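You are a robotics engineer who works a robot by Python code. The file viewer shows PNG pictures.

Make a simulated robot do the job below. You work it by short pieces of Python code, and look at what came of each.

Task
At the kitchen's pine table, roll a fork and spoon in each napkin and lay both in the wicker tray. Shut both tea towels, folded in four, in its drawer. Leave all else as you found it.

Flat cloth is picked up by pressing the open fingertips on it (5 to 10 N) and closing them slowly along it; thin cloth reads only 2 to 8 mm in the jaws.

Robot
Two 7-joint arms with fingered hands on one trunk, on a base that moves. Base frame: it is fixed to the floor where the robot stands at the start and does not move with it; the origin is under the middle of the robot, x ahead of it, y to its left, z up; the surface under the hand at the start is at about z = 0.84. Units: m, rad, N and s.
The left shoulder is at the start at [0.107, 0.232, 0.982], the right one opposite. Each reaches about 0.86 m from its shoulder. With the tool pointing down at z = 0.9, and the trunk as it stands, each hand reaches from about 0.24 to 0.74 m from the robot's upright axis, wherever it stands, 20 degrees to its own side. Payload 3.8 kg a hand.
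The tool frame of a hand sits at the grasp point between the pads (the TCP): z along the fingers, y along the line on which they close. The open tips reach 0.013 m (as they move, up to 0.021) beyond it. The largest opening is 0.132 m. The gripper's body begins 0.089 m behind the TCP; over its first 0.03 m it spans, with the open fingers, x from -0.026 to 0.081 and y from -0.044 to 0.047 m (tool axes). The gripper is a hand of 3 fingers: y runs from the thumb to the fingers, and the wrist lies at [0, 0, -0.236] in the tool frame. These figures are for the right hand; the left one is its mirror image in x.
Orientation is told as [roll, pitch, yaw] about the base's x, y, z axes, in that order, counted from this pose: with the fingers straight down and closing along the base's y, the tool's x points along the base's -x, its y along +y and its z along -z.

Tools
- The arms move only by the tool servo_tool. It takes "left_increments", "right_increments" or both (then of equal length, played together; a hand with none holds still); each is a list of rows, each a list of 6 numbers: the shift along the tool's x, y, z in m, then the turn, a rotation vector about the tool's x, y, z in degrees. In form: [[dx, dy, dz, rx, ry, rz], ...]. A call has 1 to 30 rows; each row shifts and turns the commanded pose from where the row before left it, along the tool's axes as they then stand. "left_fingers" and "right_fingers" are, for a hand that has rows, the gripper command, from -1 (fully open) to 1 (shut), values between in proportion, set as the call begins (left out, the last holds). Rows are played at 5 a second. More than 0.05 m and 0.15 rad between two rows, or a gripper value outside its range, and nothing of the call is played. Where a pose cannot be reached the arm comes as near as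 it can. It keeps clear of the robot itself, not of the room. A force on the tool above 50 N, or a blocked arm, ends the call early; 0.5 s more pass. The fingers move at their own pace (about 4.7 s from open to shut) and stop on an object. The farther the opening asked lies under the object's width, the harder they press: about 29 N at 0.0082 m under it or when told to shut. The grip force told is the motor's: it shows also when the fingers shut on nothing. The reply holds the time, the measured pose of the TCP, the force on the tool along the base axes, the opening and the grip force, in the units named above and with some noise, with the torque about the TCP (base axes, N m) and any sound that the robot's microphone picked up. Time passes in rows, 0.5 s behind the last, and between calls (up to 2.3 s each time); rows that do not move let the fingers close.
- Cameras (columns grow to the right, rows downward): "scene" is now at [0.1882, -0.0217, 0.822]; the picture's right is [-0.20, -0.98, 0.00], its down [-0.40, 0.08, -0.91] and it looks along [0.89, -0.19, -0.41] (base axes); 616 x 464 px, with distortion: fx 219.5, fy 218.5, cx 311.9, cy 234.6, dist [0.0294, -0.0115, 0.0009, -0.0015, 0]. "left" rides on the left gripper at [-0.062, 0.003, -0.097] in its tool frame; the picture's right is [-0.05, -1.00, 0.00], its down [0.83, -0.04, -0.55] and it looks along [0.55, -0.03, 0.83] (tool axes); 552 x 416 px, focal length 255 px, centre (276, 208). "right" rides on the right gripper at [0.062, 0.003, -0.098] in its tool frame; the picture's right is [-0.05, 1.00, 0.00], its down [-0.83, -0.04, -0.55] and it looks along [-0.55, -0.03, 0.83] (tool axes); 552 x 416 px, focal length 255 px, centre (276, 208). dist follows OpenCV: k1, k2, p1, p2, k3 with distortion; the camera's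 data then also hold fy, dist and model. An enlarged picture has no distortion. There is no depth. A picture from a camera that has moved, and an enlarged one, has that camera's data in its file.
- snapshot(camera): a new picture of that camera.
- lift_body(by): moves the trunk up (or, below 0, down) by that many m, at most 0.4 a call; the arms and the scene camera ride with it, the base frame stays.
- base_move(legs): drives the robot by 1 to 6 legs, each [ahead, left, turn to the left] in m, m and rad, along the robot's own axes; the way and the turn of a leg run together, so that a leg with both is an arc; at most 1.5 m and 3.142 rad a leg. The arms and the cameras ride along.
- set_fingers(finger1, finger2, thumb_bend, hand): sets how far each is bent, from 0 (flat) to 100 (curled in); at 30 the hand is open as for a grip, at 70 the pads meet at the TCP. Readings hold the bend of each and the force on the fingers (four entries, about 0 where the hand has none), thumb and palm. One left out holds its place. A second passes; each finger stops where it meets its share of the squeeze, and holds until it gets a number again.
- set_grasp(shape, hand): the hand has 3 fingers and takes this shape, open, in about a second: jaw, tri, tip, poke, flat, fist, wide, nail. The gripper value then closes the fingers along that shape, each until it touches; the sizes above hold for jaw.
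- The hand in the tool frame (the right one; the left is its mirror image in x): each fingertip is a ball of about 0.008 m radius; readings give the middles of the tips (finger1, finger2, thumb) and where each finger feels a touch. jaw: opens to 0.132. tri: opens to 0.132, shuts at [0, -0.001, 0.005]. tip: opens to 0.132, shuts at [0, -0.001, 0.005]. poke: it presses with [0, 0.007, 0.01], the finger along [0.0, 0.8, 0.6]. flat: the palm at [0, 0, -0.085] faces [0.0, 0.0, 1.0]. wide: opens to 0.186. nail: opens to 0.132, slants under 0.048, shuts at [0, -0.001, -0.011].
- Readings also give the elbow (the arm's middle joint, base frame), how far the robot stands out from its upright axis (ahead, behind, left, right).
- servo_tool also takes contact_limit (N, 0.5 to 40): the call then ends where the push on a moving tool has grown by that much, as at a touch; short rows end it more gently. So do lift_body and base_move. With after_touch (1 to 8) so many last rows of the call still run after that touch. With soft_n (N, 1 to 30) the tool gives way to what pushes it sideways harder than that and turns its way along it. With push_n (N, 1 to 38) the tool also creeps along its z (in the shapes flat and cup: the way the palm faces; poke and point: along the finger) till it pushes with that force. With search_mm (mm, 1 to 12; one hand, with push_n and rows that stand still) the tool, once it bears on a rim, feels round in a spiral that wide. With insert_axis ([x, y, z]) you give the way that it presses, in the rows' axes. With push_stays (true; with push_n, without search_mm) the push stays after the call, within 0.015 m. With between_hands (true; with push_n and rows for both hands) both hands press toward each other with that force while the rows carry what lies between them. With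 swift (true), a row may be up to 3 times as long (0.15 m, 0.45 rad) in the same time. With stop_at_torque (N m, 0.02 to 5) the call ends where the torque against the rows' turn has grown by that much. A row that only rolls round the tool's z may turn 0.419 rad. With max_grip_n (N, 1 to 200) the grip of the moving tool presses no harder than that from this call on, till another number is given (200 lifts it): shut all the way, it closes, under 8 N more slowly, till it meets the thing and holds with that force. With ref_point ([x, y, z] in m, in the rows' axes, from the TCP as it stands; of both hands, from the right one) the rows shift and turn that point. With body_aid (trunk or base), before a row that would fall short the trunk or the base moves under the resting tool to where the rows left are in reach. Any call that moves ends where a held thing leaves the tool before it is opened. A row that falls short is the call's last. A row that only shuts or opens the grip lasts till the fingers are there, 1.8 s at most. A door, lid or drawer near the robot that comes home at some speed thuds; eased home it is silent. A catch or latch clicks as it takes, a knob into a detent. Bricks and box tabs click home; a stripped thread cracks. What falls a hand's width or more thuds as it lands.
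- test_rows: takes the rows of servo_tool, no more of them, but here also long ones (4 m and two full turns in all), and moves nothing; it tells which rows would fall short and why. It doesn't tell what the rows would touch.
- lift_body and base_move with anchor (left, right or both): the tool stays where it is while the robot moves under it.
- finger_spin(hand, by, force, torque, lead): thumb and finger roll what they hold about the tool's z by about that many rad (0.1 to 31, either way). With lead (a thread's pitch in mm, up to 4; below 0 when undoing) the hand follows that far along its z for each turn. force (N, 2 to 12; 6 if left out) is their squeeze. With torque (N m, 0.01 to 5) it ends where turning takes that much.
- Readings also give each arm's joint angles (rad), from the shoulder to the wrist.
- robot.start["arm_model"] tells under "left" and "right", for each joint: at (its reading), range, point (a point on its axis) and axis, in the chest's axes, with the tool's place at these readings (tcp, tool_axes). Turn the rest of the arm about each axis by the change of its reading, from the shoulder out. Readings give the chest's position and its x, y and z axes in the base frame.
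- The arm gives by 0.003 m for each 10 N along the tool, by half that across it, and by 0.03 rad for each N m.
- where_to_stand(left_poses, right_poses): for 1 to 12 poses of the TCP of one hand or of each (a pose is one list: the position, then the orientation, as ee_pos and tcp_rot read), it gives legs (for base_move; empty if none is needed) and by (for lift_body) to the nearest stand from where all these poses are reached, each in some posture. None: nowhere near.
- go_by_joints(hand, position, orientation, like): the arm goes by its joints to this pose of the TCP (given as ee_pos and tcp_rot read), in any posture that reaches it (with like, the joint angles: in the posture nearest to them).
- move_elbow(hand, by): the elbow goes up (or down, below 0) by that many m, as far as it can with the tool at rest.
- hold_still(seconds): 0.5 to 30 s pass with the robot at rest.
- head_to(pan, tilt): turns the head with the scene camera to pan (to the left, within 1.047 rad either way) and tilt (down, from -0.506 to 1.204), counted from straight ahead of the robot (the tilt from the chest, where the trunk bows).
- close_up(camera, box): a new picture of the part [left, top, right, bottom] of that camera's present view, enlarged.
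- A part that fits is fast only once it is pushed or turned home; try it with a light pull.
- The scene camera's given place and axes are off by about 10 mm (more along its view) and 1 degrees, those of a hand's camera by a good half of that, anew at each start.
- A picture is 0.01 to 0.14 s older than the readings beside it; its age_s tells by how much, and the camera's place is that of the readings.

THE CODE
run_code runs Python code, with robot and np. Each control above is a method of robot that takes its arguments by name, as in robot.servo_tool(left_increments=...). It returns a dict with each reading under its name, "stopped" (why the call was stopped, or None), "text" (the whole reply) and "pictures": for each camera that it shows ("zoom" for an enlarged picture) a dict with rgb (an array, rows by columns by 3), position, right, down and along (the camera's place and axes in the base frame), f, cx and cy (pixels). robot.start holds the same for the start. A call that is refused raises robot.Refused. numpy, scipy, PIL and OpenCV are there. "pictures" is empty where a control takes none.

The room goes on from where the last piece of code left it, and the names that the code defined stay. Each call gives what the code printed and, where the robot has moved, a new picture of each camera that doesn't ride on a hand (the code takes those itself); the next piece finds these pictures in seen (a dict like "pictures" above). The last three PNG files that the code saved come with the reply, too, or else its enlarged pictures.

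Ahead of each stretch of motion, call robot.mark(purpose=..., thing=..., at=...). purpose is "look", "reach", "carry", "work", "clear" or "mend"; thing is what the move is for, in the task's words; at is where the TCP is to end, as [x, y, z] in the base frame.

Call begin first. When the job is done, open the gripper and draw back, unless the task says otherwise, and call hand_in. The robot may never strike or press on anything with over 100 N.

Request:
begin()

```text
The code runs in /workdir/runs/start0.
t: 0.0
left_ee_pos: [0.4648, 0.117, 0.9389]
left_tcp_rot: [0.004, 0.0, 0.001]
left_ft_force: [0.0, 0.0, 0.0]
left_wrist_torque: [0.0, 0.0, 0.0]
left_width: 0.1319
left_finger_force: 0.0
left_shape: jaw
left_bend: [30.0, 30.0, 30.0]
left_finger forces: [0.0, 0.0, 0.0, 0.1, 0.0, 0.0]
left_fingertips: [[-0.0117, 0.0742, 0.0048], [0.0118, 0.0733, 0.0053], [0.0004, -0.0752, 0.0042]]
left_joint angles: [2.583, 1.161, -1.438, 1.841, -1.077, 1.691, -0.307]
left_elbow: [0.3509, 0.3878, 1.126]
right_ee_pos: [0.3939, -0.1977, 0.9574]
right_tcp_rot: [-0.003, 0.0, -0.002]
right_ft_force: [0.0, 0.0, 0.0]
right_wrist_torque: [0.0, 0.0, 0.0]
right_width: 0.1319
right_finger_force: 0.0
right_shape: jaw
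right_bend: [30.0, 30.0, 30.0]
right_finger forces: [0.0, 0.0, 0.1, 0.0, 0.1, 0.0]
right_fingertips: [[0.0116, 0.0745, 0.0057], [-0.0121, 0.0739, 0.0057], [-0.0001, -0.0753, 0.0038]]
right_joint angles: [2.665, 1.477, -1.417, 2.108, 2.182, -1.752, -0.314]
right_elbow: [0.2811, -0.4648, 1.124]
trunk travel left (down, up): [-0.266, 0.216]
robot x, y, heading: [-0.001, 0.0044, -0.001]
stands out: [0.55, 0.3, 0.45, 0.53]
chest position: [0.0606, -0.0001, 0.9701]
chest axes: [[0.8246, 0.0, -0.5658], [0.0, 1.0, 0.0], [0.5658, 0.0, 0.8246]]
head pan, tilt: [-0.206, 0.419]
at 0 s; pictures: scene
```

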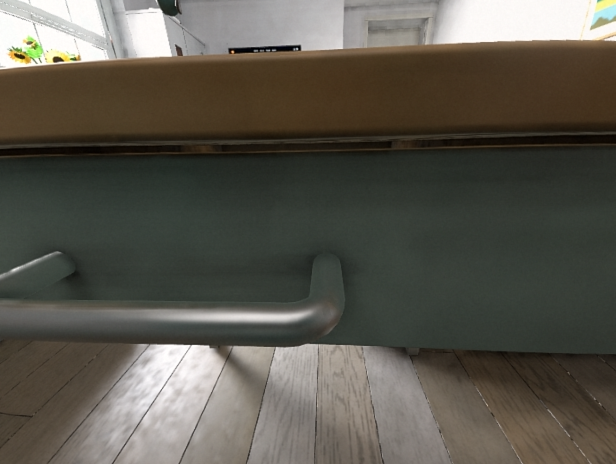

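```python
from PIL import Image
import json
print({k:v for k,v in robot.start.items() if k not in ('pictures','text')})
def save(p,name):
    Image.fromarray(p['rgb']).save(name)
for c in ('left','right'):
    r=robot.snapshot(camera=c)
    p=r['pictures'][c]
    save(p,c+'.png')
    print({k:v for k,v in p.items() if k!='rgb'})
print({k:v for k,v in robot.start['pictures']['scene'].items() if k!='rgb'})
```

```text
{'stopped': None, 't': 0.0, 'left_ee_pos': [0.4648, 0.117, 0.9389], 'left_tcp_rot': [0.004, 0.0, 0.001], 'left_ft_force': [0.0, 0.0, 0.0], 'left_wrist_torque': [0.0, 0.0, 0.0], 'left_width': 0.1319, 'left_finger_force': 0.0, 'left_shape': 'jaw', 'left_bend': [30.0, 30.0, 30.0], 'left_finger forces': [0.0, 0.0, 0.0, 0.1, 0.0, 0.0], 'left_fingertips': [[-0.0117, 0.0742, 0.0048], [0.0118, 0.0733, 0.0053], [0.0004, -0.0752, 0.0042]], 'left_joint angles': [2.583, 1.161, -1.438, 1.841, -1.077, 1.691, -0.307], 'left_elbow': [0.3509, 0.3878, 1.126], 'right_ee_pos': [0.3939, -0.1977, 0.9574], 'right_tcp_rot': [-0.003, 0.0, -0.002], 'right_ft_force': [0.0, 0.0, 0.0], 'right_wrist_torque': [0.0, 0.0, 0.0], 'right_width': 0.1319, 'right_finger_force': 0.0, 'right_shape': 'jaw', 'right_bend': [30.0, 30.0, 30.0], 'right_finger forces': [0.0, 0.0, 0.1, 0.0, 0.1, 0.0], 'right_fingertips': [[0.0116, 0.0745, 0.0057], [-0.0121, 0.0739, 0.0057], [-0.0001, -0.0753, 0.0038]], 'right_joint angles': [2.665, 1.477, -1.417, 2.108, 2.182, -1.752, -0.314], 'right_elbow': [0.2811, -0.4648, 1.124], 'trunk travel left (down, up)': [-0.266, 0.216], 'robot x, y, heading': [-0.001, 0.0044, -0.001], 'stands out': [0.55, 0.3, 0.45, 0.53], 'chest position': [0.0606, -0.0001, 0.9701], 'chest axes': [[0.8246, 0.0, -0.5658], [0.0, 1.0, 0.0], [0.5658, 0.0, 0.8246]], 'head pan, tilt': [-0.206, 0.419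], 'arm_model': {'left': {'at': [2.58326, 1.16082, -1.43763, 1.84115, -1.07617, 1.6914, -0.307], 'range': [[-1.15192, 2.96706], [-0.40143, 2.56563], [-2.56563, 2.56563], [0.03491, 2.51327], [-2.86234, 2.86234], [-2.00713, 2.00713], [-3.00197, 3.00197]], 'point': [[0.02, 0.1739, 0.0], [0.0308, 0.2318, 0.036], [0.0642, 0.286, 0.1088], [0.1506, 0.3882, 0.2929], [0.1801, 0.3076, 0.3436], [0.2172, 0.1161, 0.3976], [0.2483, 0.1163, 0.3522]], 'axis': [[0.0, -0.9553, -0.2955], [-0.8481, -0.1566, 0.5062], [-0.3454, -0.5611, -0.7523], [0.894, 0.0472, -0.4456], [-0.183, 0.9462, -0.2668], [0.7844, 0.3041, 0.5406], [-0.5663, -0.0043, 0.8242]], 'slides': [False, False, False, False, False, False, False], 'tcp': [0.351, 0.1171, 0.2028], 'tool_axes': [[-0.8242, -0.0021, -0.5663], [-0.0041, 1.0, 0.0024], [0.5663, 0.0043, -0.8242]]}, 'right': {'at': [2.66582, 1.4762, -1.41703, 2.10853, 2.18253, -1.75266, -0.31451], 'range': [[-1.15192, 2.96706], [-0.40143, 2.56563], [-2.56563, 2.56563], [0.03491, 2.51327], [-2.86234, 2.86234], [-2.00713, 2.00713], [-3.00197, 3.00197]], 'point': [[0.02, -0.1739, 0.0], [0.0293, -0.2315, 0.0368], [0.0464, -0.3071, 0.0948], [0.0944, -0.4649, 0.2516], [0.1176, -0.3862, 0.3083], [0.1484, -0.1969, 0.373], [0.1794, -0.1971, 0.3276]], 'axis': [[0.0, -0.9553, 0.2955], [0.8889, -0.1353, -0.4376], [0.1761, -0.7809, 0.5993], [-0.9432, 0.0404, 0.3298], [0.1518, 0.9353, 0.3196], [0.7836, -0.311, 0.5379], [0.5651, -0.0031, -0.825]], 'slides': [False, False, False, False, False, False, False], 'tcp': [0.2819, -0.1976, 0.178], 'tool_axes': [[-0.825, 0.0016, -0.5651], [0.0031, 1.0, -0.0017], [0.5651, -0.0031, -0.825]]}}}
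{'position': array([0.5277, 0.1204, 1.0357]), 'right': array([ 0.0547, -0.9986, -0.0052]), 'down': array([-0.8305, -0.0484,  0.5549]), 'along': array([-0.5543, -0.026 , -0.8319]), 'f': 255.1, 'cx': 276.0, 'cy': 208.0, 'age_s': 0.107}
{'position': array([ 0.3312, -0.1933,  1.0552]), 'right': array([ 0.0528,  0.9986, -0.0019]), 'down': array([ 0.8313, -0.0429,  0.5541]), 'along': array([ 0.5533, -0.0308, -0.8324]), 'f': 255.1, 'cx': 276.0, 'cy': 208.0, 'age_s': 0.132}
{'position': array([ 0.1882, -0.0217,  0.822 ]), 'right': array([-0.2043, -0.9789,  0.    ]), 'down': array([-0.3976,  0.083 , -0.9138]), 'along': array([ 0.8945, -0.1867, -0.4061]), 'f': 219.5, 'cx': 311.9, 'cy': 234.6, 'fy': 218.5, 'dist': array([ 0.0294, -0.0115,  0.0009, -0.0015,  0.    ]), 'model': 'radial', 'age_s': 0.114}
at 0 s; pictures: left.png, right.png
```

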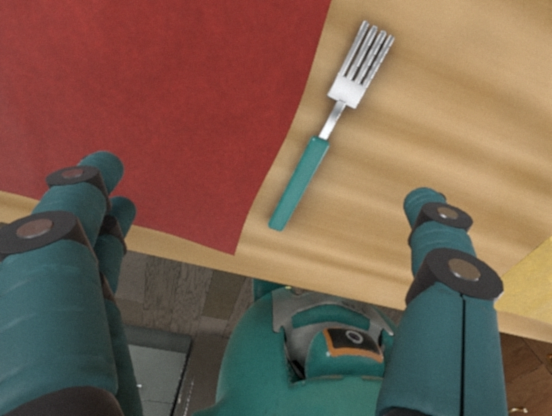

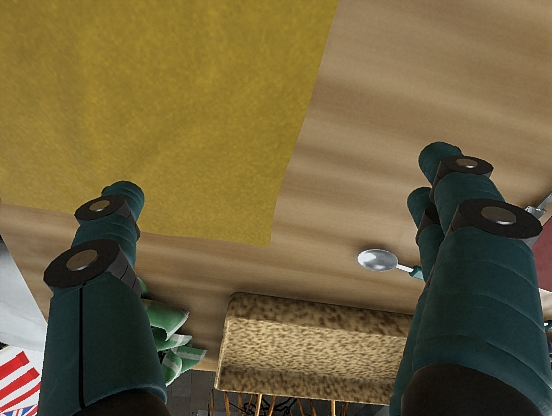

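```python
import cv2
from scipy.spatial.transform import Rotation as Rot
ZT=0.84
def proj(p,P):
    P=np.asarray(P,float); d=P-p['position']
    x=d@p['right']; y=d@p['down']; z=d@p['along']
    zz=np.where(z>1e-3,z,np.nan)
    x=x/zz; y=y/zz
    if 'dist' in p and p['dist'] is not None:
        k1,k2,p1,p2,k3=p['dist']; r2=x*x+y*y
        r2=np.where(r2<3.6,r2,np.nan)
        f=1+k1*r2+k2*r2**2+k3*r2**3
        x,y=x*f+2*p1*x*y+p2*(r2+2*x*x), y*f+p1*(r2+2*y*y)+2*p2*x*y
    return np.stack([p['cx']+p['f']*x,p['cy']+p.get('fy',p['f'])*y],-1)
def ray(p,u,v):
    if 'dist' in p and p['dist'] is not None:
        K=np.array([[p['f'],0,p['cx']],[0,p.get('fy',p['f']),p['cy']],[0,0,1]])
        x,y=cv2.undistortPointsIter(np.array([[[u,v]]],float),K,np.array(p['dist']),None,None,(3,100,1e-9))[0,0]
    else:
        x=(u-p['cx'])/p['f']; y=(v-p['cy'])/p.get('fy',p['f'])
    return p['along']+x*p['right']+y*p['down']
def hit(p,u,v,z=None):
    z=ZT if z is None else z
    d=ray(p,u,v); t=(z-p['position'][2])/d[2]
    return p['position']+t*d
def ortho(p,xr,yr,res=0.001,z=None,grid=0.1,name=None):
    z=ZT if z is None else z
    xs=np.arange(xr[1],xr[0],-res); ys=np.arange(yr[1],yr[0],-res)
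    X,Y=np.meshgrid(xs,ys,indexing='ij')
    uv=proj(p,np.stack([X,Y,np.full_like(X,z)],-1))
    uv=np.nan_to_num(uv,nan=-100).astype(np.float32)
    im=cv2.remap(p['rgb'],uv[...,0],uv[...,1],cv2.INTER_CUBIC)
    if grid: im=drawgrid(im,xr,yr,res,grid)
    if name: Image.fromarray(im).save(name)
    return im
def drawgrid(im,xr,yr,res,grid):
    im=im.copy(); ov=im.copy()
    for x in np.arange(np.ceil(xr[0]/grid)*grid,xr[1],grid):
        r=int(round((xr[1]-x)/res)); cv2.line(ov,(0,r),(im.shape[1],r),(255,255,255),1)
        cv2.putText(im,'%.2f'%x,(2,r-2),cv2.FONT_HERSHEY_SIMPLEX,0.4,(0,255,255),1);cv2.putText(ov,'%.2f'%x,(2,r-2),cv2.FONT_HERSHEY_SIMPLEX,0.4,(0,255,255),1)
    for y in np.arange(np.ceil(yr[0]/grid)*grid,yr[1],grid):
        c=int(round((yr[1]-y)/res)); cv2.line(ov,(c,0),(c,im.shape[0]),(255,255,255),1)
        cv2.putText(im,'%.2f'%y,(c+2,12),cv2.FONT_HERSHEY_SIMPLEX,0.4,(0,255,255),1);cv2.putText(ov,'%.2f'%y,(c+2,12),cv2.FONT_HERSHEY_SIMPLEX,0.4,(0,255,255),1)
    return cv2.addWeighted(im,0.7,ov,0.3,0)
def snap(c):
    return robot.snapshot(camera=c)['pictures'][c]
L0=snap('left');R0=snap('right')
ortho(L0,(0.1,0.7),(-0.4,0.6),name='a.png')
ortho(R0,(0.1,1.2),(-0.9,0.5),res=0.0015,name='b.png')
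```

```text
at 0 s; pictures: a.png, b.png
```

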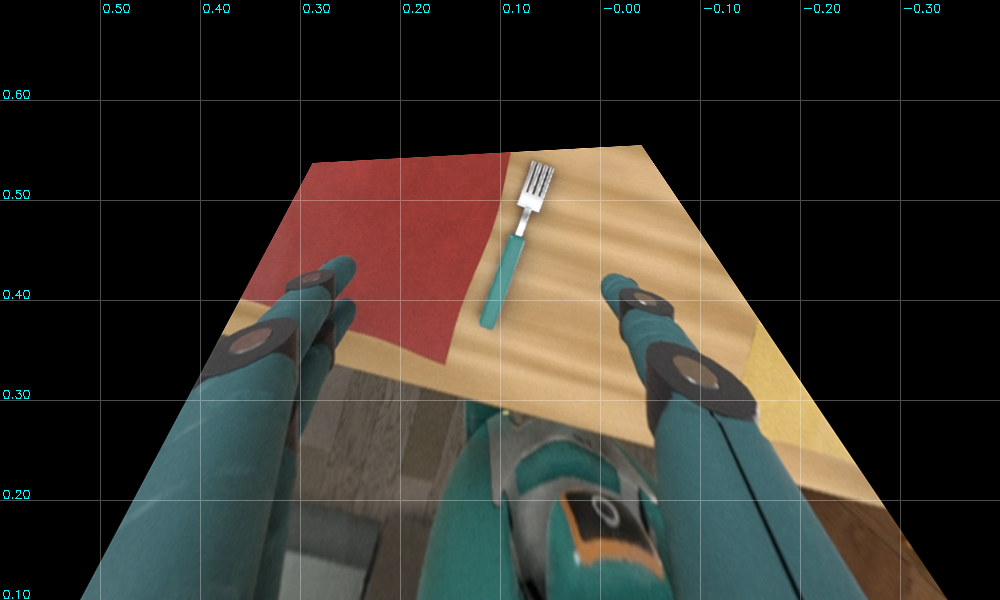

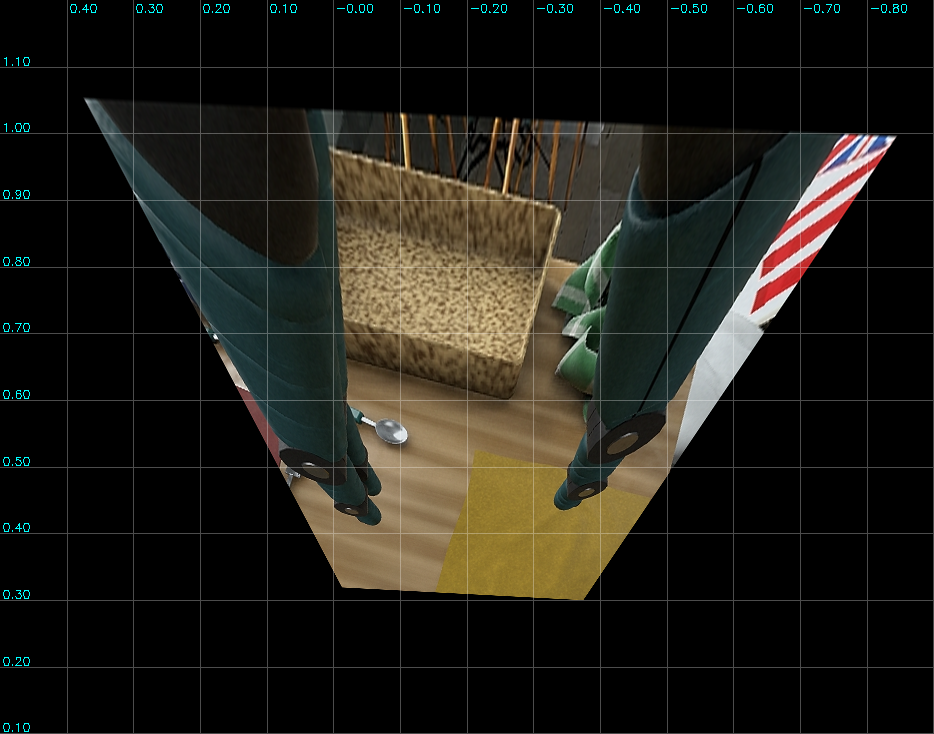

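```python
def brief(r,keys=('t','stopped')):
    print(r['text'])
robot.mark(purpose="look",thing="pine table",at=[0.465,0.117,1.15])
r=robot.lift_body(by=0.21)
print(r['text'])
```

```text
t: 3.1
left_ee_pos: [0.4666, 0.1172, 1.1467]
left_tcp_rot: [0.009, 0.0, 0.002]
left_ft_force: [0.1, -0.3, 0.2]
left_wrist_torque: [0.06, 0.02, -0.02]
left_width: 0.1319
left_finger_force: 0.0
left_shape: jaw
left_bend: [30.0, 30.0, 30.0]
left_finger forces: [0.0, 0.0, 0.0, 0.0, 0.0, 0.0]
left_fingertips: [[-0.0117, 0.0742, 0.0048], [0.0118, 0.0733, 0.0053], [0.0004, -0.0752, 0.0042]]
left_joint angles: [1.864, 0.888, -1.108, 1.534, -1.302, 1.862, -0.456]
left_elbow: [0.3151, 0.3569, 1.292]
right_ee_pos: [0.3961, -0.1979, 1.1656]
right_tcp_rot: [-0.003, 0.005, 0.0]
right_ft_force: [0.5, -0.3, 0.3]
right_wrist_torque: [0.03, 0.07, 0.01]
right_width: 0.1319
right_finger_force: 0.0
right_shape: jaw
right_bend: [30.0, 30.0, 30.0]
right_finger forces: [0.0, 0.1, 0.1, 0.1, 0.1, 0.0]
right_fingertips: [[0.0116, 0.0745, 0.0057], [-0.0121, 0.0739, 0.0057], [-0.0001, -0.0753, 0.0038]]
right_joint angles: [1.733, 1.161, -0.894, 1.848, 1.948, -1.96, -0.384]
right_elbow: [0.2681, -0.4389, 1.281]
trunk travel left (down, up): [-0.476, 0.006]
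robot x, y, heading: [-0.0008, 0.0044, -0.001]
stands out: [0.56, 0.28, 0.43, 0.51]
chest position: [-0.0111, 0.0002, 1.179]
chest axes: [[0.9884, 0.0, -0.1522], [0.0, 1.0, 0.0], [0.1522, 0.0, 0.9884]]
head pan, tilt: [-0.206, 0.419]
at 3 s; pictures: scene
```

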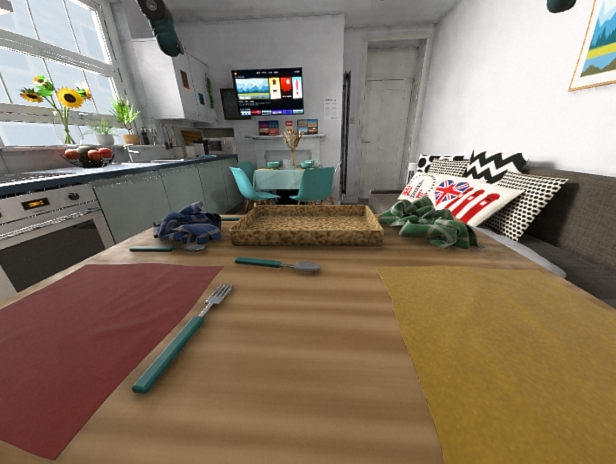

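```python
S1=seen['scene'];L1=snap('left');R1=snap('right')
print({k:v for k,v in S1.items() if k!='rgb'})
Image.fromarray(np.hstack([L1['rgb'],R1['rgb']])).save('c.png')
ortho(S1,(0.1,1.2),(-0.8,0.8),res=0.0015,name='a.png')
a=ortho(L1,(0.1,1.2),(-0.8,0.8),res=0.0015);b=ortho(R1,(0.1,1.2),(-0.8,0.8),res=0.0015)
Image.fromarray(np.vstack([a,b])).save('b.png')
```

```text
{'position': array([ 0.2131, -0.0217,  1.0634]), 'right': array([-2.043e-01, -9.789e-01,  2.000e-04]), 'down': array([-0.3983,  0.083 , -0.9135]), 'along': array([ 0.8942, -0.1867, -0.4068]), 'f': 219.5, 'cx': 311.9, 'cy': 234.6, 'fy': 218.5, 'dist': array([ 0.0294, -0.0115,  0.0009, -0.0015,  0.    ]), 'model': 'radial', 'age_s': 0.117}
at 3 s; pictures: c.png, a.png, b.png
```

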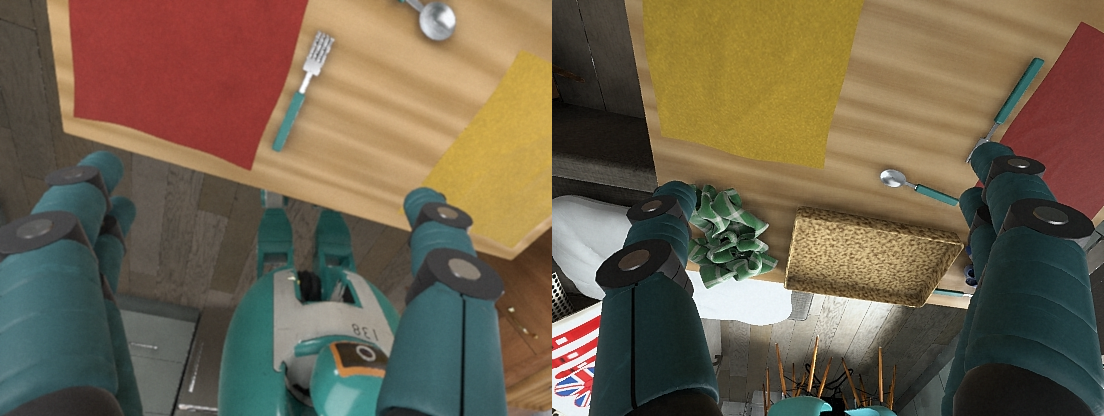

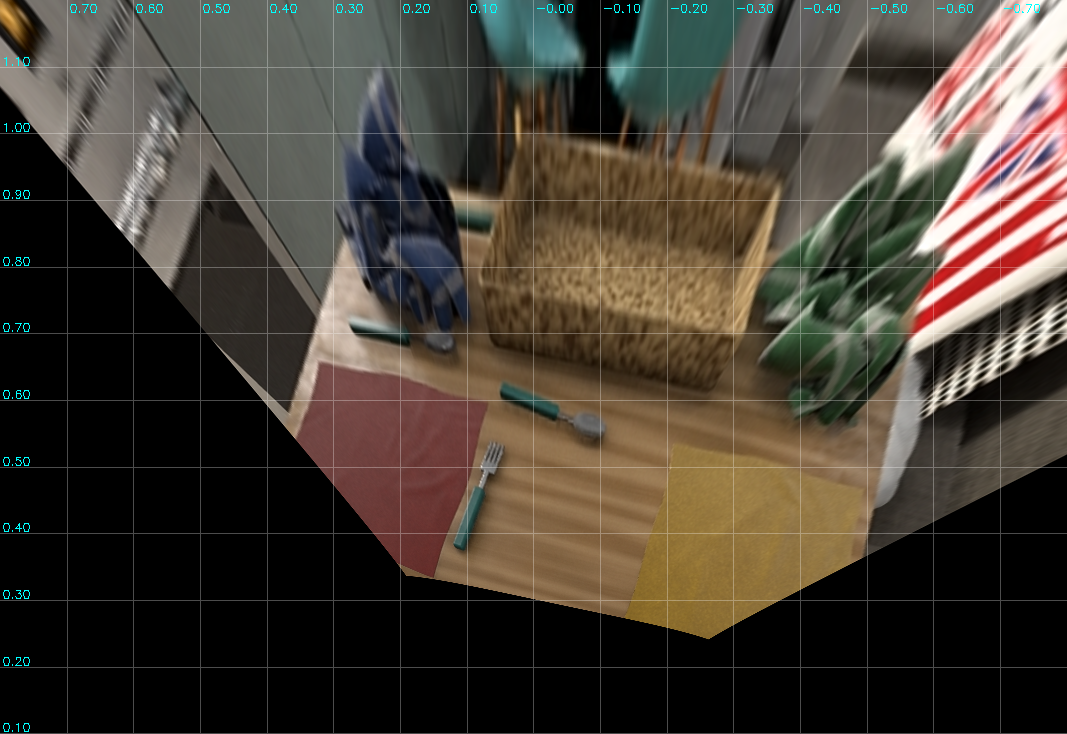

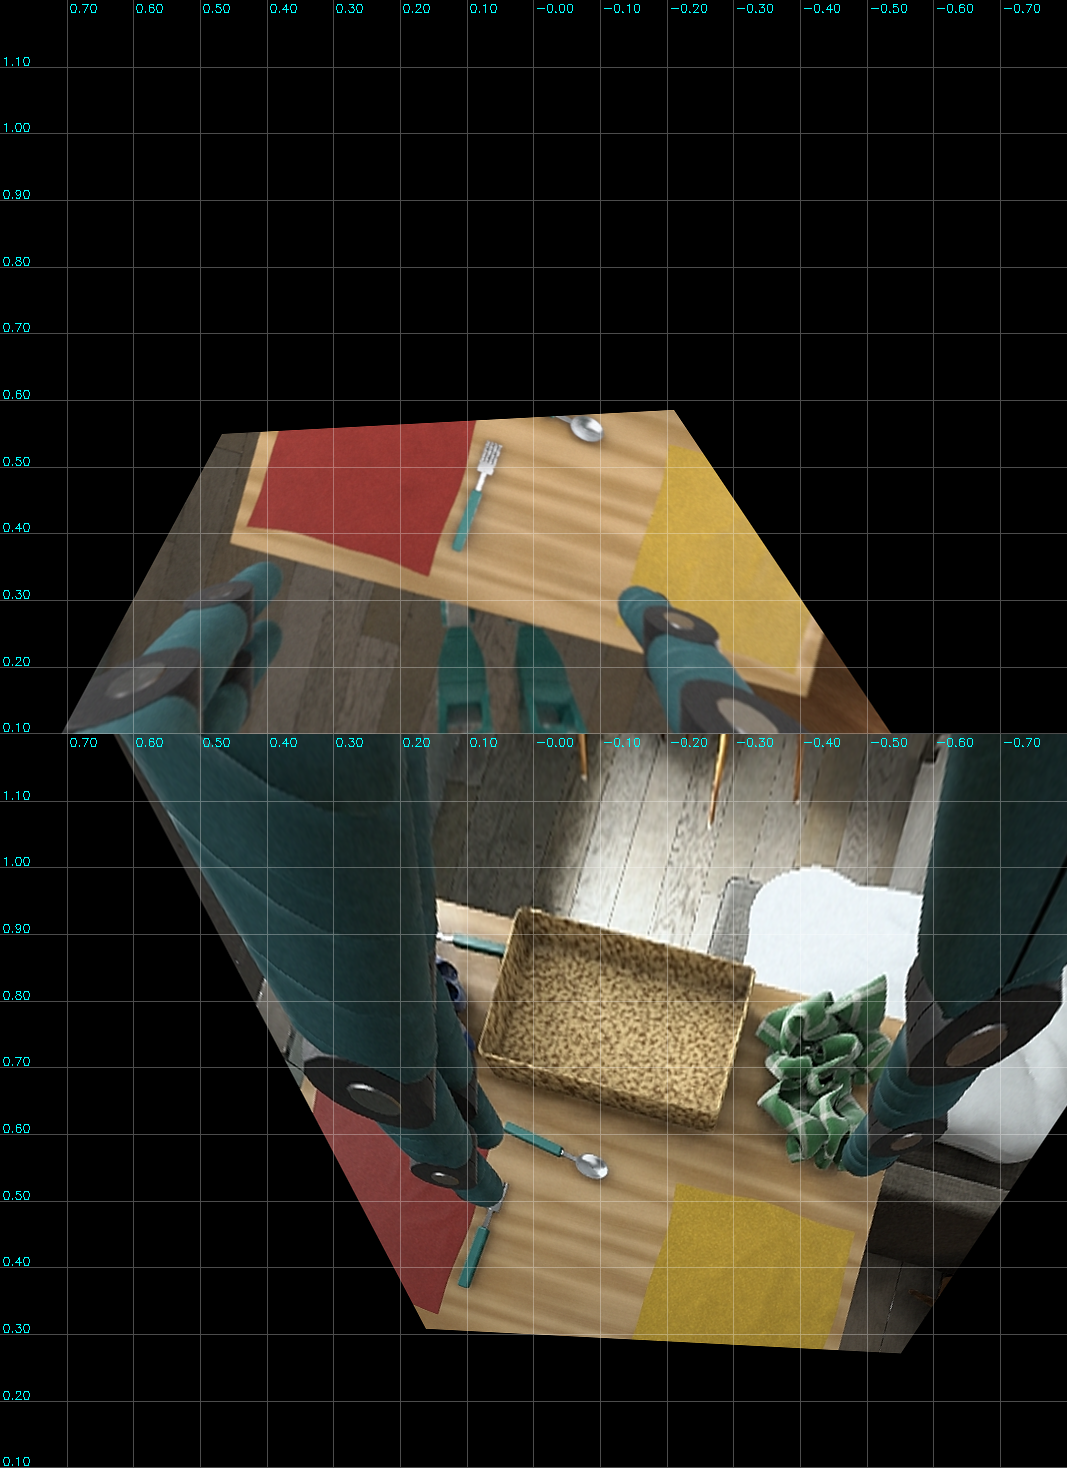

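```python
def zoom(c,box,name=None):
    p=robot.close_up(camera=c,box=box)['pictures']['zoom']
    if name: save(p,name)
    return p
z1=zoom('scene',[115,180,275,290],'a.png')
z2=zoom('scene',[350,175,510,285],'b.png')
z3=zoom('right',[120,160,440,330],'c.png')
print(z1['rgb'].shape,{k:v for k,v in z1.items() if k!='rgb'})
```

```text
(462, 616, 3) {'position': array([ 0.2131, -0.0217,  1.0634]), 'right': array([-2.043e-01, -9.789e-01,  2.000e-04]), 'down': array([-0.3983,  0.083 , -0.9135]), 'along': array([ 0.8942, -0.1867, -0.4068]), 'f': 864.9, 'cx': 760.8, 'cy': 229.5, 'age_s': 0.117}
at 3 s; pictures: a.png, b.png, c.png
```

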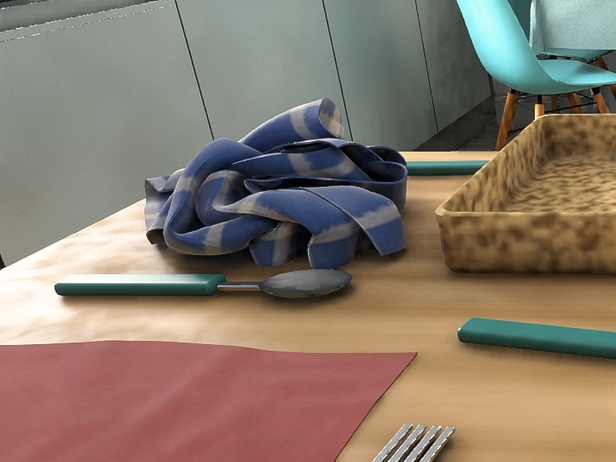

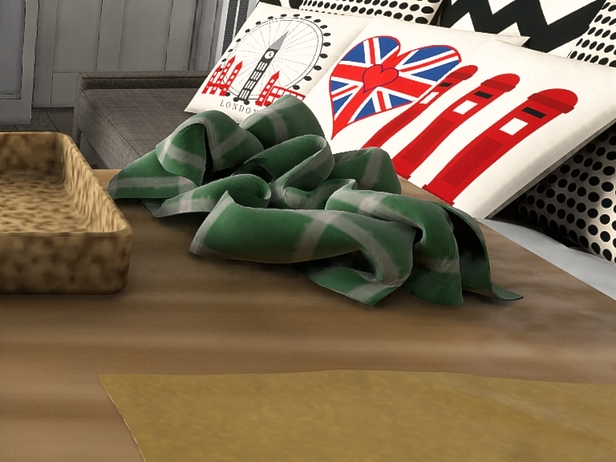

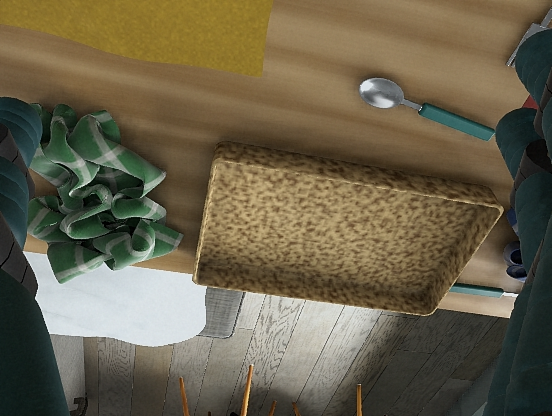

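```python
R0m=np.diag([-1.,1,-1])
def rpy2R(r): return Rot.from_euler('xyz',r).as_matrix()@R0m
def R2rpy(R): return Rot.from_matrix(R@R0m).as_euler('xyz')
AM=robot.start['arm_model']
def fk_chest(h,q,allp=False):
    m=AM[h]; R=np.eye(3); t=np.zeros(3); pts=[];axs=[]
    for i in range(7):
        a=np.array(m['axis'][i]);a=a/np.linalg.norm(a);p=np.array(m['point'][i])
        pts.append(R@p+t);axs.append(R@a)
        Ri=Rot.from_rotvec(a*(q[i]-m['at'][i])).as_matrix()
        t=t+R@(p-Ri@p); R=R@Ri
    P=R@np.array(m['tcp'])+t; Rt=R@np.array(m['tool_axes']).T
    return (P,Rt,np.array(pts),np.array(axs)) if allp else (P,Rt)
def fk(h,q,r):
    C=np.array(r['chest axes']).T;c=np.array(r['chest position'])
    P,Rt=fk_chest(h,q); return c+C@P,C@Rt
last=r
for h in('left','right'):
    P,Rt=fk(h,last[h+'_joint angles'],last);print(P,R2rpy(Rt),last[h+'_ee_pos'],last[h+'_tcp_rot'])
# table corners
for p,uv in((L1,(64,131)),(L1,(511,259)),(L1,(250,185)),(L1,(48,2)),(R1,(80,2)),(R1,(104,180))):
    print(hit(p,*uv))
zoom('left',[160,130,460,416],'a.png')
ortho(L1,(0.1,0.62),(-0.5,0.55),res=0.001,name='b.png',grid=0.05)
```

```text
[0.46656696 0.1172367  1.14628542] [0.0091969 0.0014953 0.0003978] [0.4666, 0.1172, 1.1467] [0.009, 0.0, 0.002]
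[ 0.39588822 -0.19802854  1.16541788] [-0.00437187  0.0057388  -0.00012564] [0.3961, -0.1979, 1.1656] [-0.003, 0.005, 0.0]
[0.38728216 0.45441921 0.84      ]
[ 0.15766135 -0.4075056   0.84      ]
[0.30688439 0.15828131 0.84      ]
[0.55062691 0.40851852 0.84      ]
[ 0.27945381 -0.447326    0.84      ]
[ 0.53431467 -0.5254562   0.84      ]
at 3 s; pictures: a.png, b.png
```

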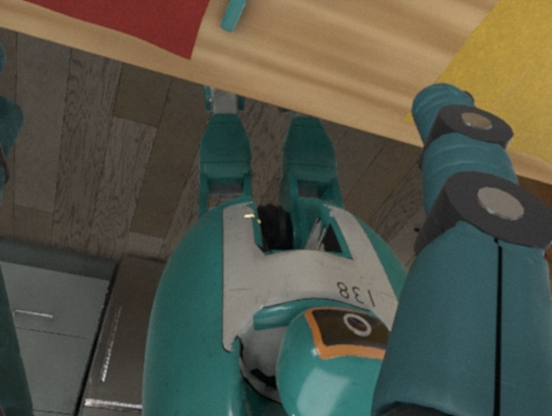

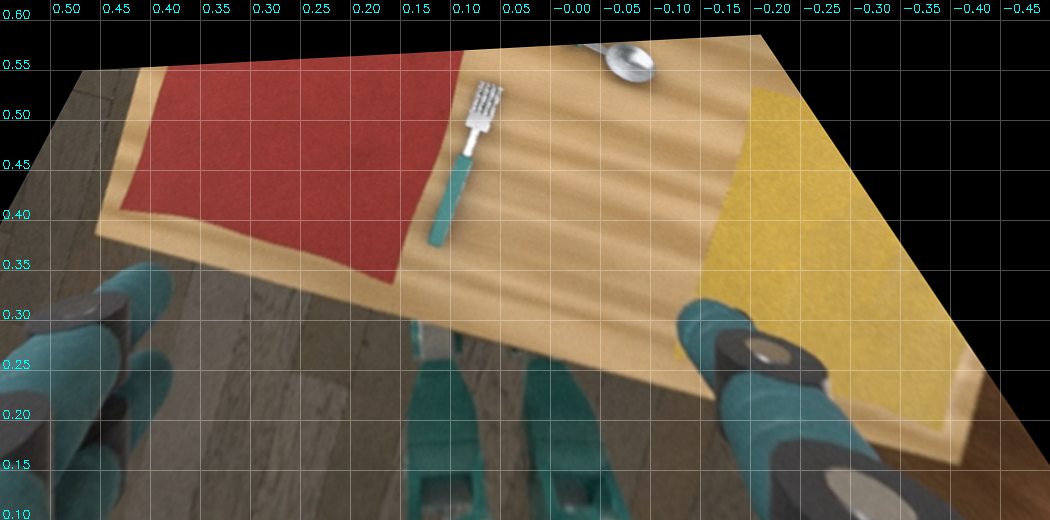

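```python
TH=-np.arctan2(0.2296,0.862); O=np.array([0.2725,0.0235,0.0])
RT=Rot.from_euler('z',TH).as_matrix()
def W(u,v=None,z=None):
    p=np.array(u,float) if v is None else np.array([u,v,z],float)
    return O+p@RT.T
def T(P): return (np.asarray(P,float)-O)@RT
def hitT(p,u,v,z=None): return T(hit(p,u,v,z))
def orthoT(p,ur=(-0.05,0.7),vr=(-0.5,0.5),res=0.001,z=None,grid=0.05,name=None):
    z=ZT if z is None else z
    xs=np.arange(ur[1],ur[0],-res); ys=np.arange(vr[1],vr[0],-res)
    X,Y=np.meshgrid(xs,ys,indexing='ij')
    uv=proj(p,W(np.stack([X,Y,np.full_like(X,z)],-1)))
    uv=np.nan_to_num(uv,nan=-100).astype(np.float32)
    im=cv2.remap(p['rgb'],uv[...,0],uv[...,1],cv2.INTER_CUBIC)
    if grid: im=drawgrid(im,ur,vr,res,grid)
    if name: Image.fromarray(im).save(name)
    return im
def ori(yaw=0,fwd=0,side=0):
    # table frame: yaw about z (deg), then lean: fwd>0 fingers point to +u, side>0 fingers point to +v
    return RT@Rot.from_euler('x',side,degrees=True).as_matrix()@Rot.from_euler('y',-fwd,degrees=True).as_matrix()@Rot.from_euler('z',yaw,degrees=True).as_matrix()@R0m
def tri(obs):
    A=np.zeros((3,3));b=np.zeros(3)
    for p,u,v in obs:
        d=ray(p,u,v);d=d/np.linalg.norm(d);M=np.eye(3)-np.outer(d,d);A+=M;b+=M@p['position']
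    X=np.linalg.solve(A,b)
    return T(X),[np.round(proj(p,X)-[u,v],1) for p,u,v in obs]
np.set_printoptions(precision=4,suppress=True,linewidth=160)
zr=zoom('right',[280,20,552,330])
a=orthoT(R1,name='a.png',z=0.845); orthoT(S1,name='b.png',z=0.845); orthoT(L1,ur=(-0.05,0.4),name='c.png',z=0.845)
print(T(last['robot x, y, heading'][:2]+[0]))
```

```text
[-0.2592 -0.0888  0.    ]
at 3 s; pictures: a.png, b.png, c.png
```

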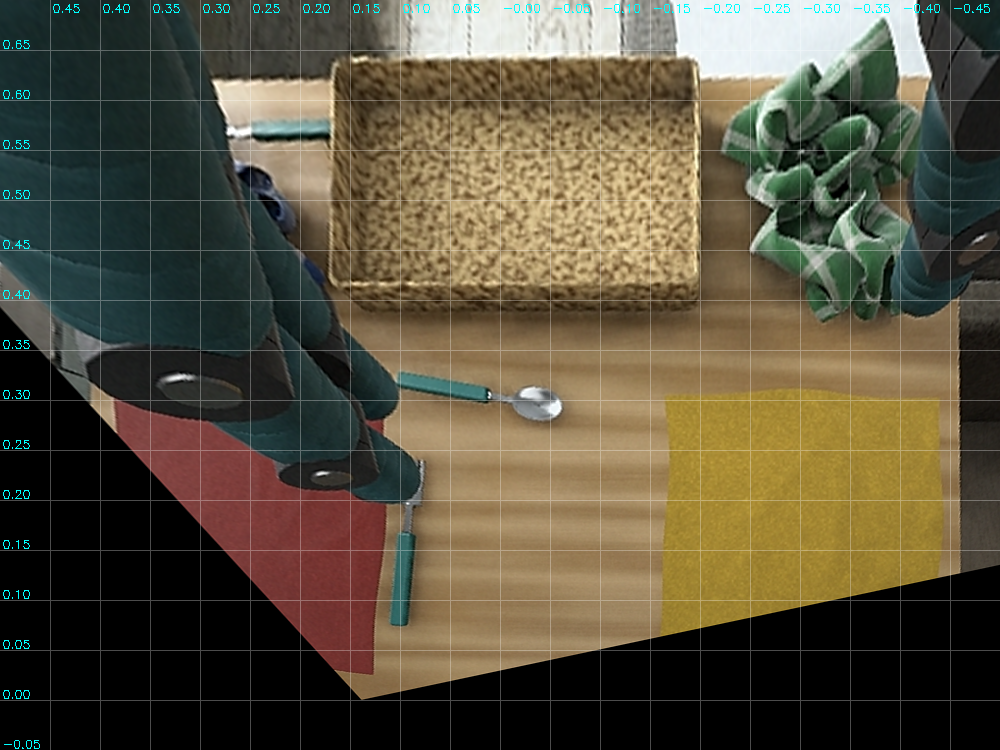

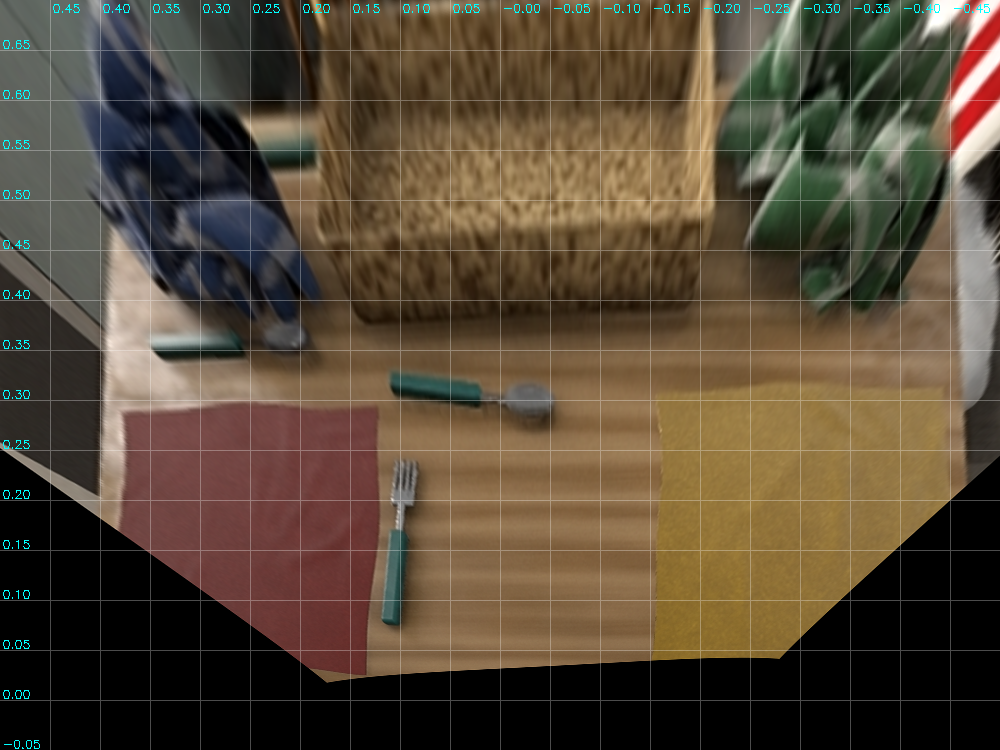

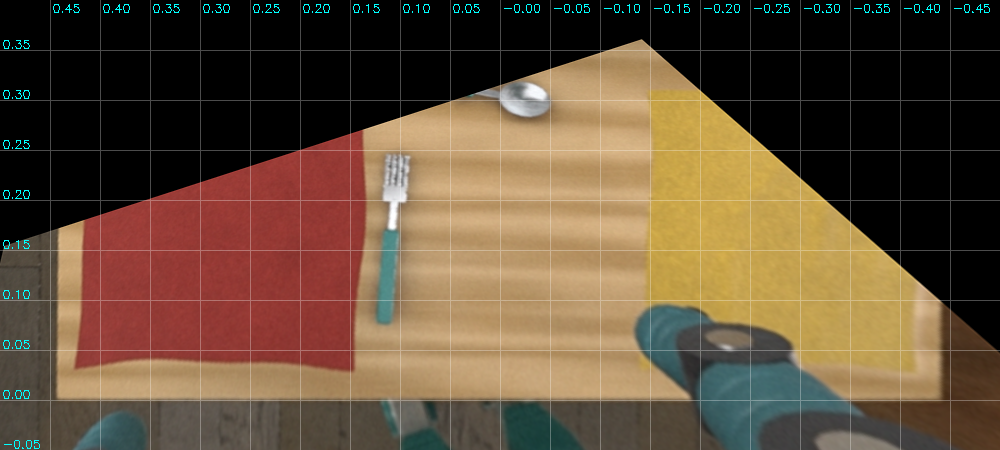

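```python
def tipview(h,r,zs=None,half=45):
    p=snap(h);P=np.array(r[h+'_ee_pos']);R=rpy2R(r[h+'_tcp_rot'])
    out=[];zz=[]
    for i,t in enumerate(r[h+'_fingertips']):
        X=P+R@np.array(t);uv=proj(p,X)
        z=zoom(h,[int(uv[0]-half),int(uv[1]-half*.75),int(uv[0]+half),int(uv[1]+half*.75)])
        im=z['rgb'].copy();c=proj(z,X);d=np.linalg.norm(X-z['position'])
        dirv=(X-z['position'])/d;a=np.cross(dirv,[0,0,1.]);a/=np.linalg.norm(a);b=np.cross(dirv,a)
        pts=proj(z,np.array([X+0.008*(np.cos(s)*a+np.sin(s)*b) for s in np.linspace(0,6.283,60)]))
        cv2.polylines(im,[np.round(pts).astype(np.int32)],True,(255,0,0),1)
        out.append(im);zz.append(z);print(h,i,uv,c,z['f'])
    return np.hstack(out),zz
a,ZL=tipview('left',last);b,ZR=tipview('right',last)
Image.fromarray(np.vstack([a,b])).save('a.png')
```

```text
left 0 [107.1905 169.1568] [277.2763 212.0941] 1564.4
left 1 [124.8737 212.9498] [281.5187 210.7545] 1564.4
left 2 [434.5027 207.9291] [278.9171 210.6649] 1564.4
right 0 [442.1229 167.9972] [276.6481 211.0831] 1564.4
right 1 [425.9988 212.2537] [282.0151 209.5192] 1560.4
right 2 [116.9557 207.1916] [281.961  212.2424] 1564.4
at 3 s; pictures: a.png
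```

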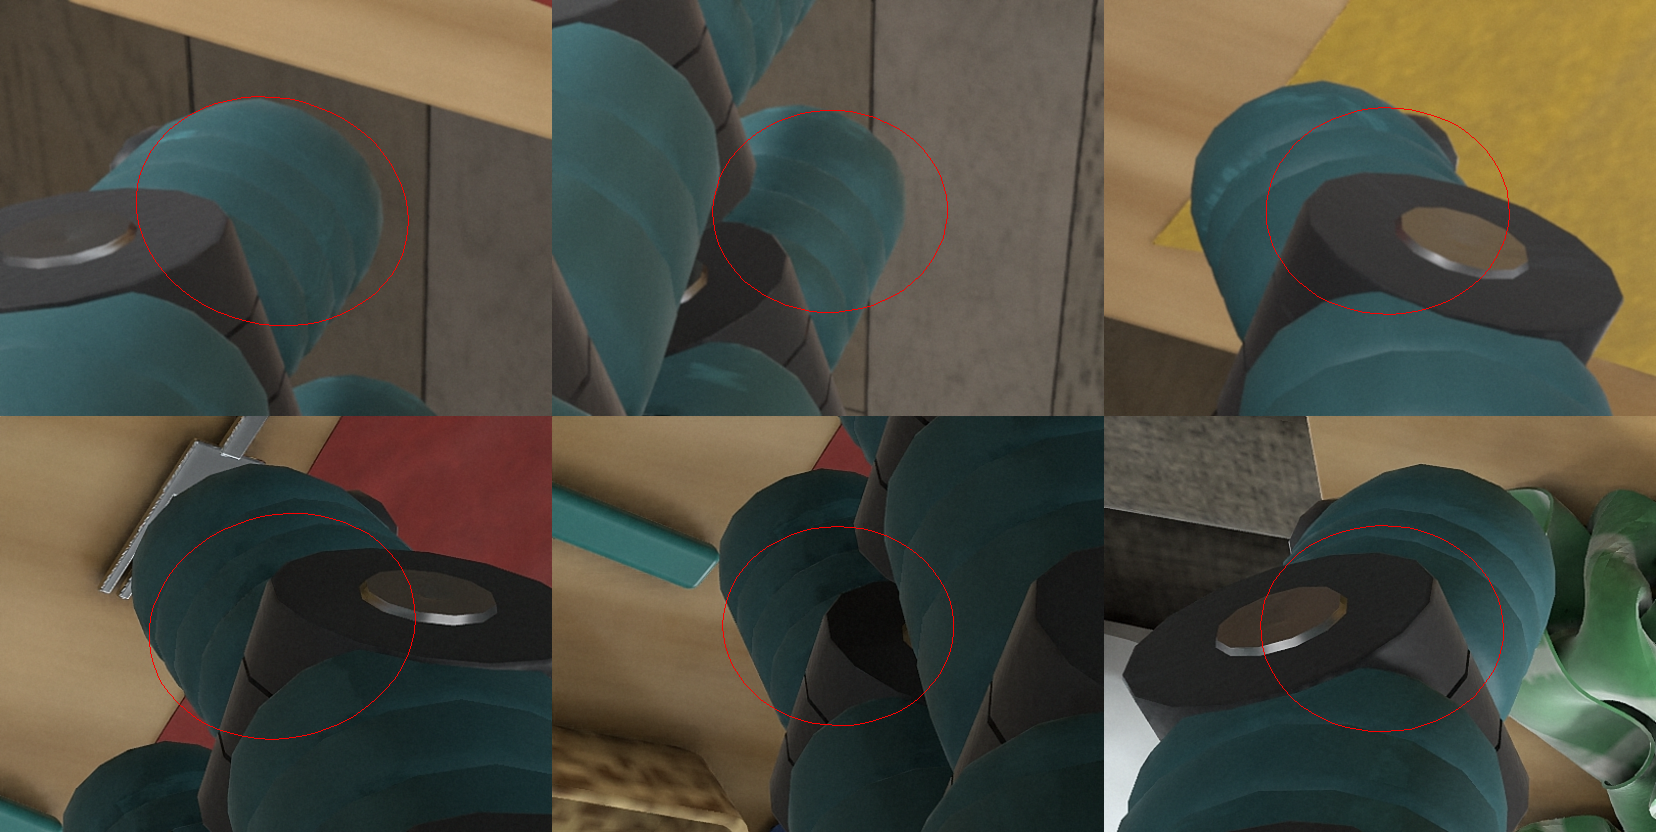

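```python
from scipy.optimize import least_squares
CAL={'left':np.zeros(6),'right':np.zeros(6),'scene':np.zeros(6)}
def fix(p,c,x=None,off=None):
    x=CAL[c] if x is None else x
    p=p.get('raw',p)
    M=np.stack([p['right'],p['down'],p['along']],1)
    U,_,Vt=np.linalg.svd(M);M=U@Vt
    q=dict(p);q['raw']=p;q['cam']=c
    q['position']=p['position']+M@x[:3]+(0 if off is None else off)
    M2=M@Rot.from_rotvec(x[3:]).as_matrix()
    q['right'],q['down'],q['along']=M2.T
    return q
def o2p(p,col,row,u1=0.7,v1=0.5,res=0.001,z=0.845): return proj(p,W(u1-row*res,v1-col*res,z))
IMG={'L0':('left',L0),'L1':('left',L1),'R0':('right',R0),'R1':('right',R1),'S1':('scene',S1)}
OBS=[]
for n,c in dict(yfl=(665,394),yfr=(939,399),rnr=(373,674),fhe=(399,625),fhf=(407,534),she=(398,379),shf=(489,396),stip=(562,406)).items(): OBS.append(('R1',n,o2p(R1,*c)))
for n,c in dict(yfl=(656,392),yfr=(943,389),rnr=(366,676),fhe=(391,623),fhf=(400,531),she=(390,381),shf=(480,396),stip=(554,402)).items(): OBS.append(('S1',n,o2p(S1,*c)))
for n,c in dict(yfl=(649,90),rnr=(354,372),fhe=(384,324),fhf=(392,231),stip=(551,101)).items(): OBS.append(('L1',n,o2p(L1,*c,u1=0.4)))
OBS+=[('L0','rnr',np.array([234,254.])),('L0','fhe',np.array([275,229.])),('L0','fhf',np.array([321,139.])),('R0','yfl',np.array([270,246.])),('R0','stip',np.array([358,258.]))]
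HT=dict(yfl=0.002,yfr=0.002,rnr=0.002,fhe=0.006,fhf=0.008,she=0.006,shf=0.008,stip=0.008)
TIPS=[]
for h,p,offs in(('left',L1,[(-4.4,0.5),(-7.3,-0.5),(-10.5,-3)]),('right',R1,[(-2.5,-8),(-0.5,-9.3),(6.5,-9)])):
    P=np.array(last[h+'_ee_pos']);R=rpy2R(last[h+'_tcp_rot'])
    for t,o in zip(last[h+'_fingertips'],offs):
        X=P+R@np.array(t);TIPS.append((h,p,X,proj(p,X)+o))
def bundle(ztprior=(0.84,0.005)):
    names=sorted({o[1] for o in OBS});ims=list(IMG)
    x0=[np.zeros(18),[ztprior[0]],np.zeros(3*len(ims))]
    for n in names:
        o=[o for o in OBS if o[1]==n][0];x0.append(hit(IMG[o[0]][1],*o[2],z=0.84+HT.get(n,0.0)))
    x0=np.concatenate(x0);k=19+3*len(ims)
    def res(x):
        cal=dict(left=x[:6],right=x[6:12],scene=x[12:18]);r=[]
        for c,s in(('left',(0.004,0.007)),('right',(0.004,0.007)),('scene',(0.008,0.012))): r+=list(cal[c][:3]/s[0])+list(cal[c][3:]/s[1])
        r.append((x[18]-ztprior[0])/ztprior[1]);r+=list(x[19:k]/0.002)
        ps={n:fix(IMG[n][1],IMG[n][0],cal[IMG[n][0]],x[19+3*i:22+3*i]) for i,n in enumerate(ims)}
        X={n:x[k+3*i:k+3*i+3] for i,n in enumerate(names)}
        for n in names:
            if n in HT: r.append((X[n][2]-x[18]-HT[n])/0.002)
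        for i,n,uv in OBS: r+=list((proj(ps[i],X[n])-uv)/1.0)
        for h,p,Xt,uv in TIPS: r+=list((proj(fix(p,h,cal[h]),Xt)-uv)/1.5)
        return np.array(r)
    s=least_squares(res,x0,x_scale=0.01);x=s.x
    print('cost',s.cost,len(s.fun),'zt',x[18]);print(x[:18].reshape(3,6));print(x[19:k].reshape(-1,3))
    for i,n in enumerate(names): print(n,T(x[k+3*i:k+3*i+3]))
    print(np.round(s.fun[-2*len(TIPS):],1))
    return dict(left=x[:6],right=x[6:12],scene=x[12:18]),x[18]
cal,zt=bundle()
```

```text
cost 13.40855121146693 106 zt 0.836097269169937
[[ 0.0036  0.0007 -0.0019  0.0006  0.002   0.0034]
 [-0.0016  0.0039 -0.0032 -0.0035  0.0024  0.0017]
 [ 0.0046  0.0026 -0.0018  0.0071 -0.0047  0.014 ]]
[[ 0.     -0.0004 -0.    ]
 [ 0.0003 -0.0009 -0.0007]
 [-0.0008 -0.     -0.0002]
 [ 0.0007  0.0015  0.0015]
 [-0.0002 -0.0002 -0.0001]]
fhe [0.0775 0.1096 0.8435]
fhf [0.1717 0.1022 0.8428]
rnr [0.026  0.1401 0.8377]
she [0.3297 0.1126 0.8417]
shf [0.311  0.0186 0.843 ]
stip [ 0.3022 -0.0575  0.8444]
yfl [ 0.3142 -0.1611  0.8381]
yfr [ 0.3095 -0.4449  0.8388]
[-1.1 -0.5  1.2 -0.2 -0.   0.8  0.3 -0.4 -0.7  0.2 -0.   0.3]
at 3 s; pictures: none, as the robot has not moved
```

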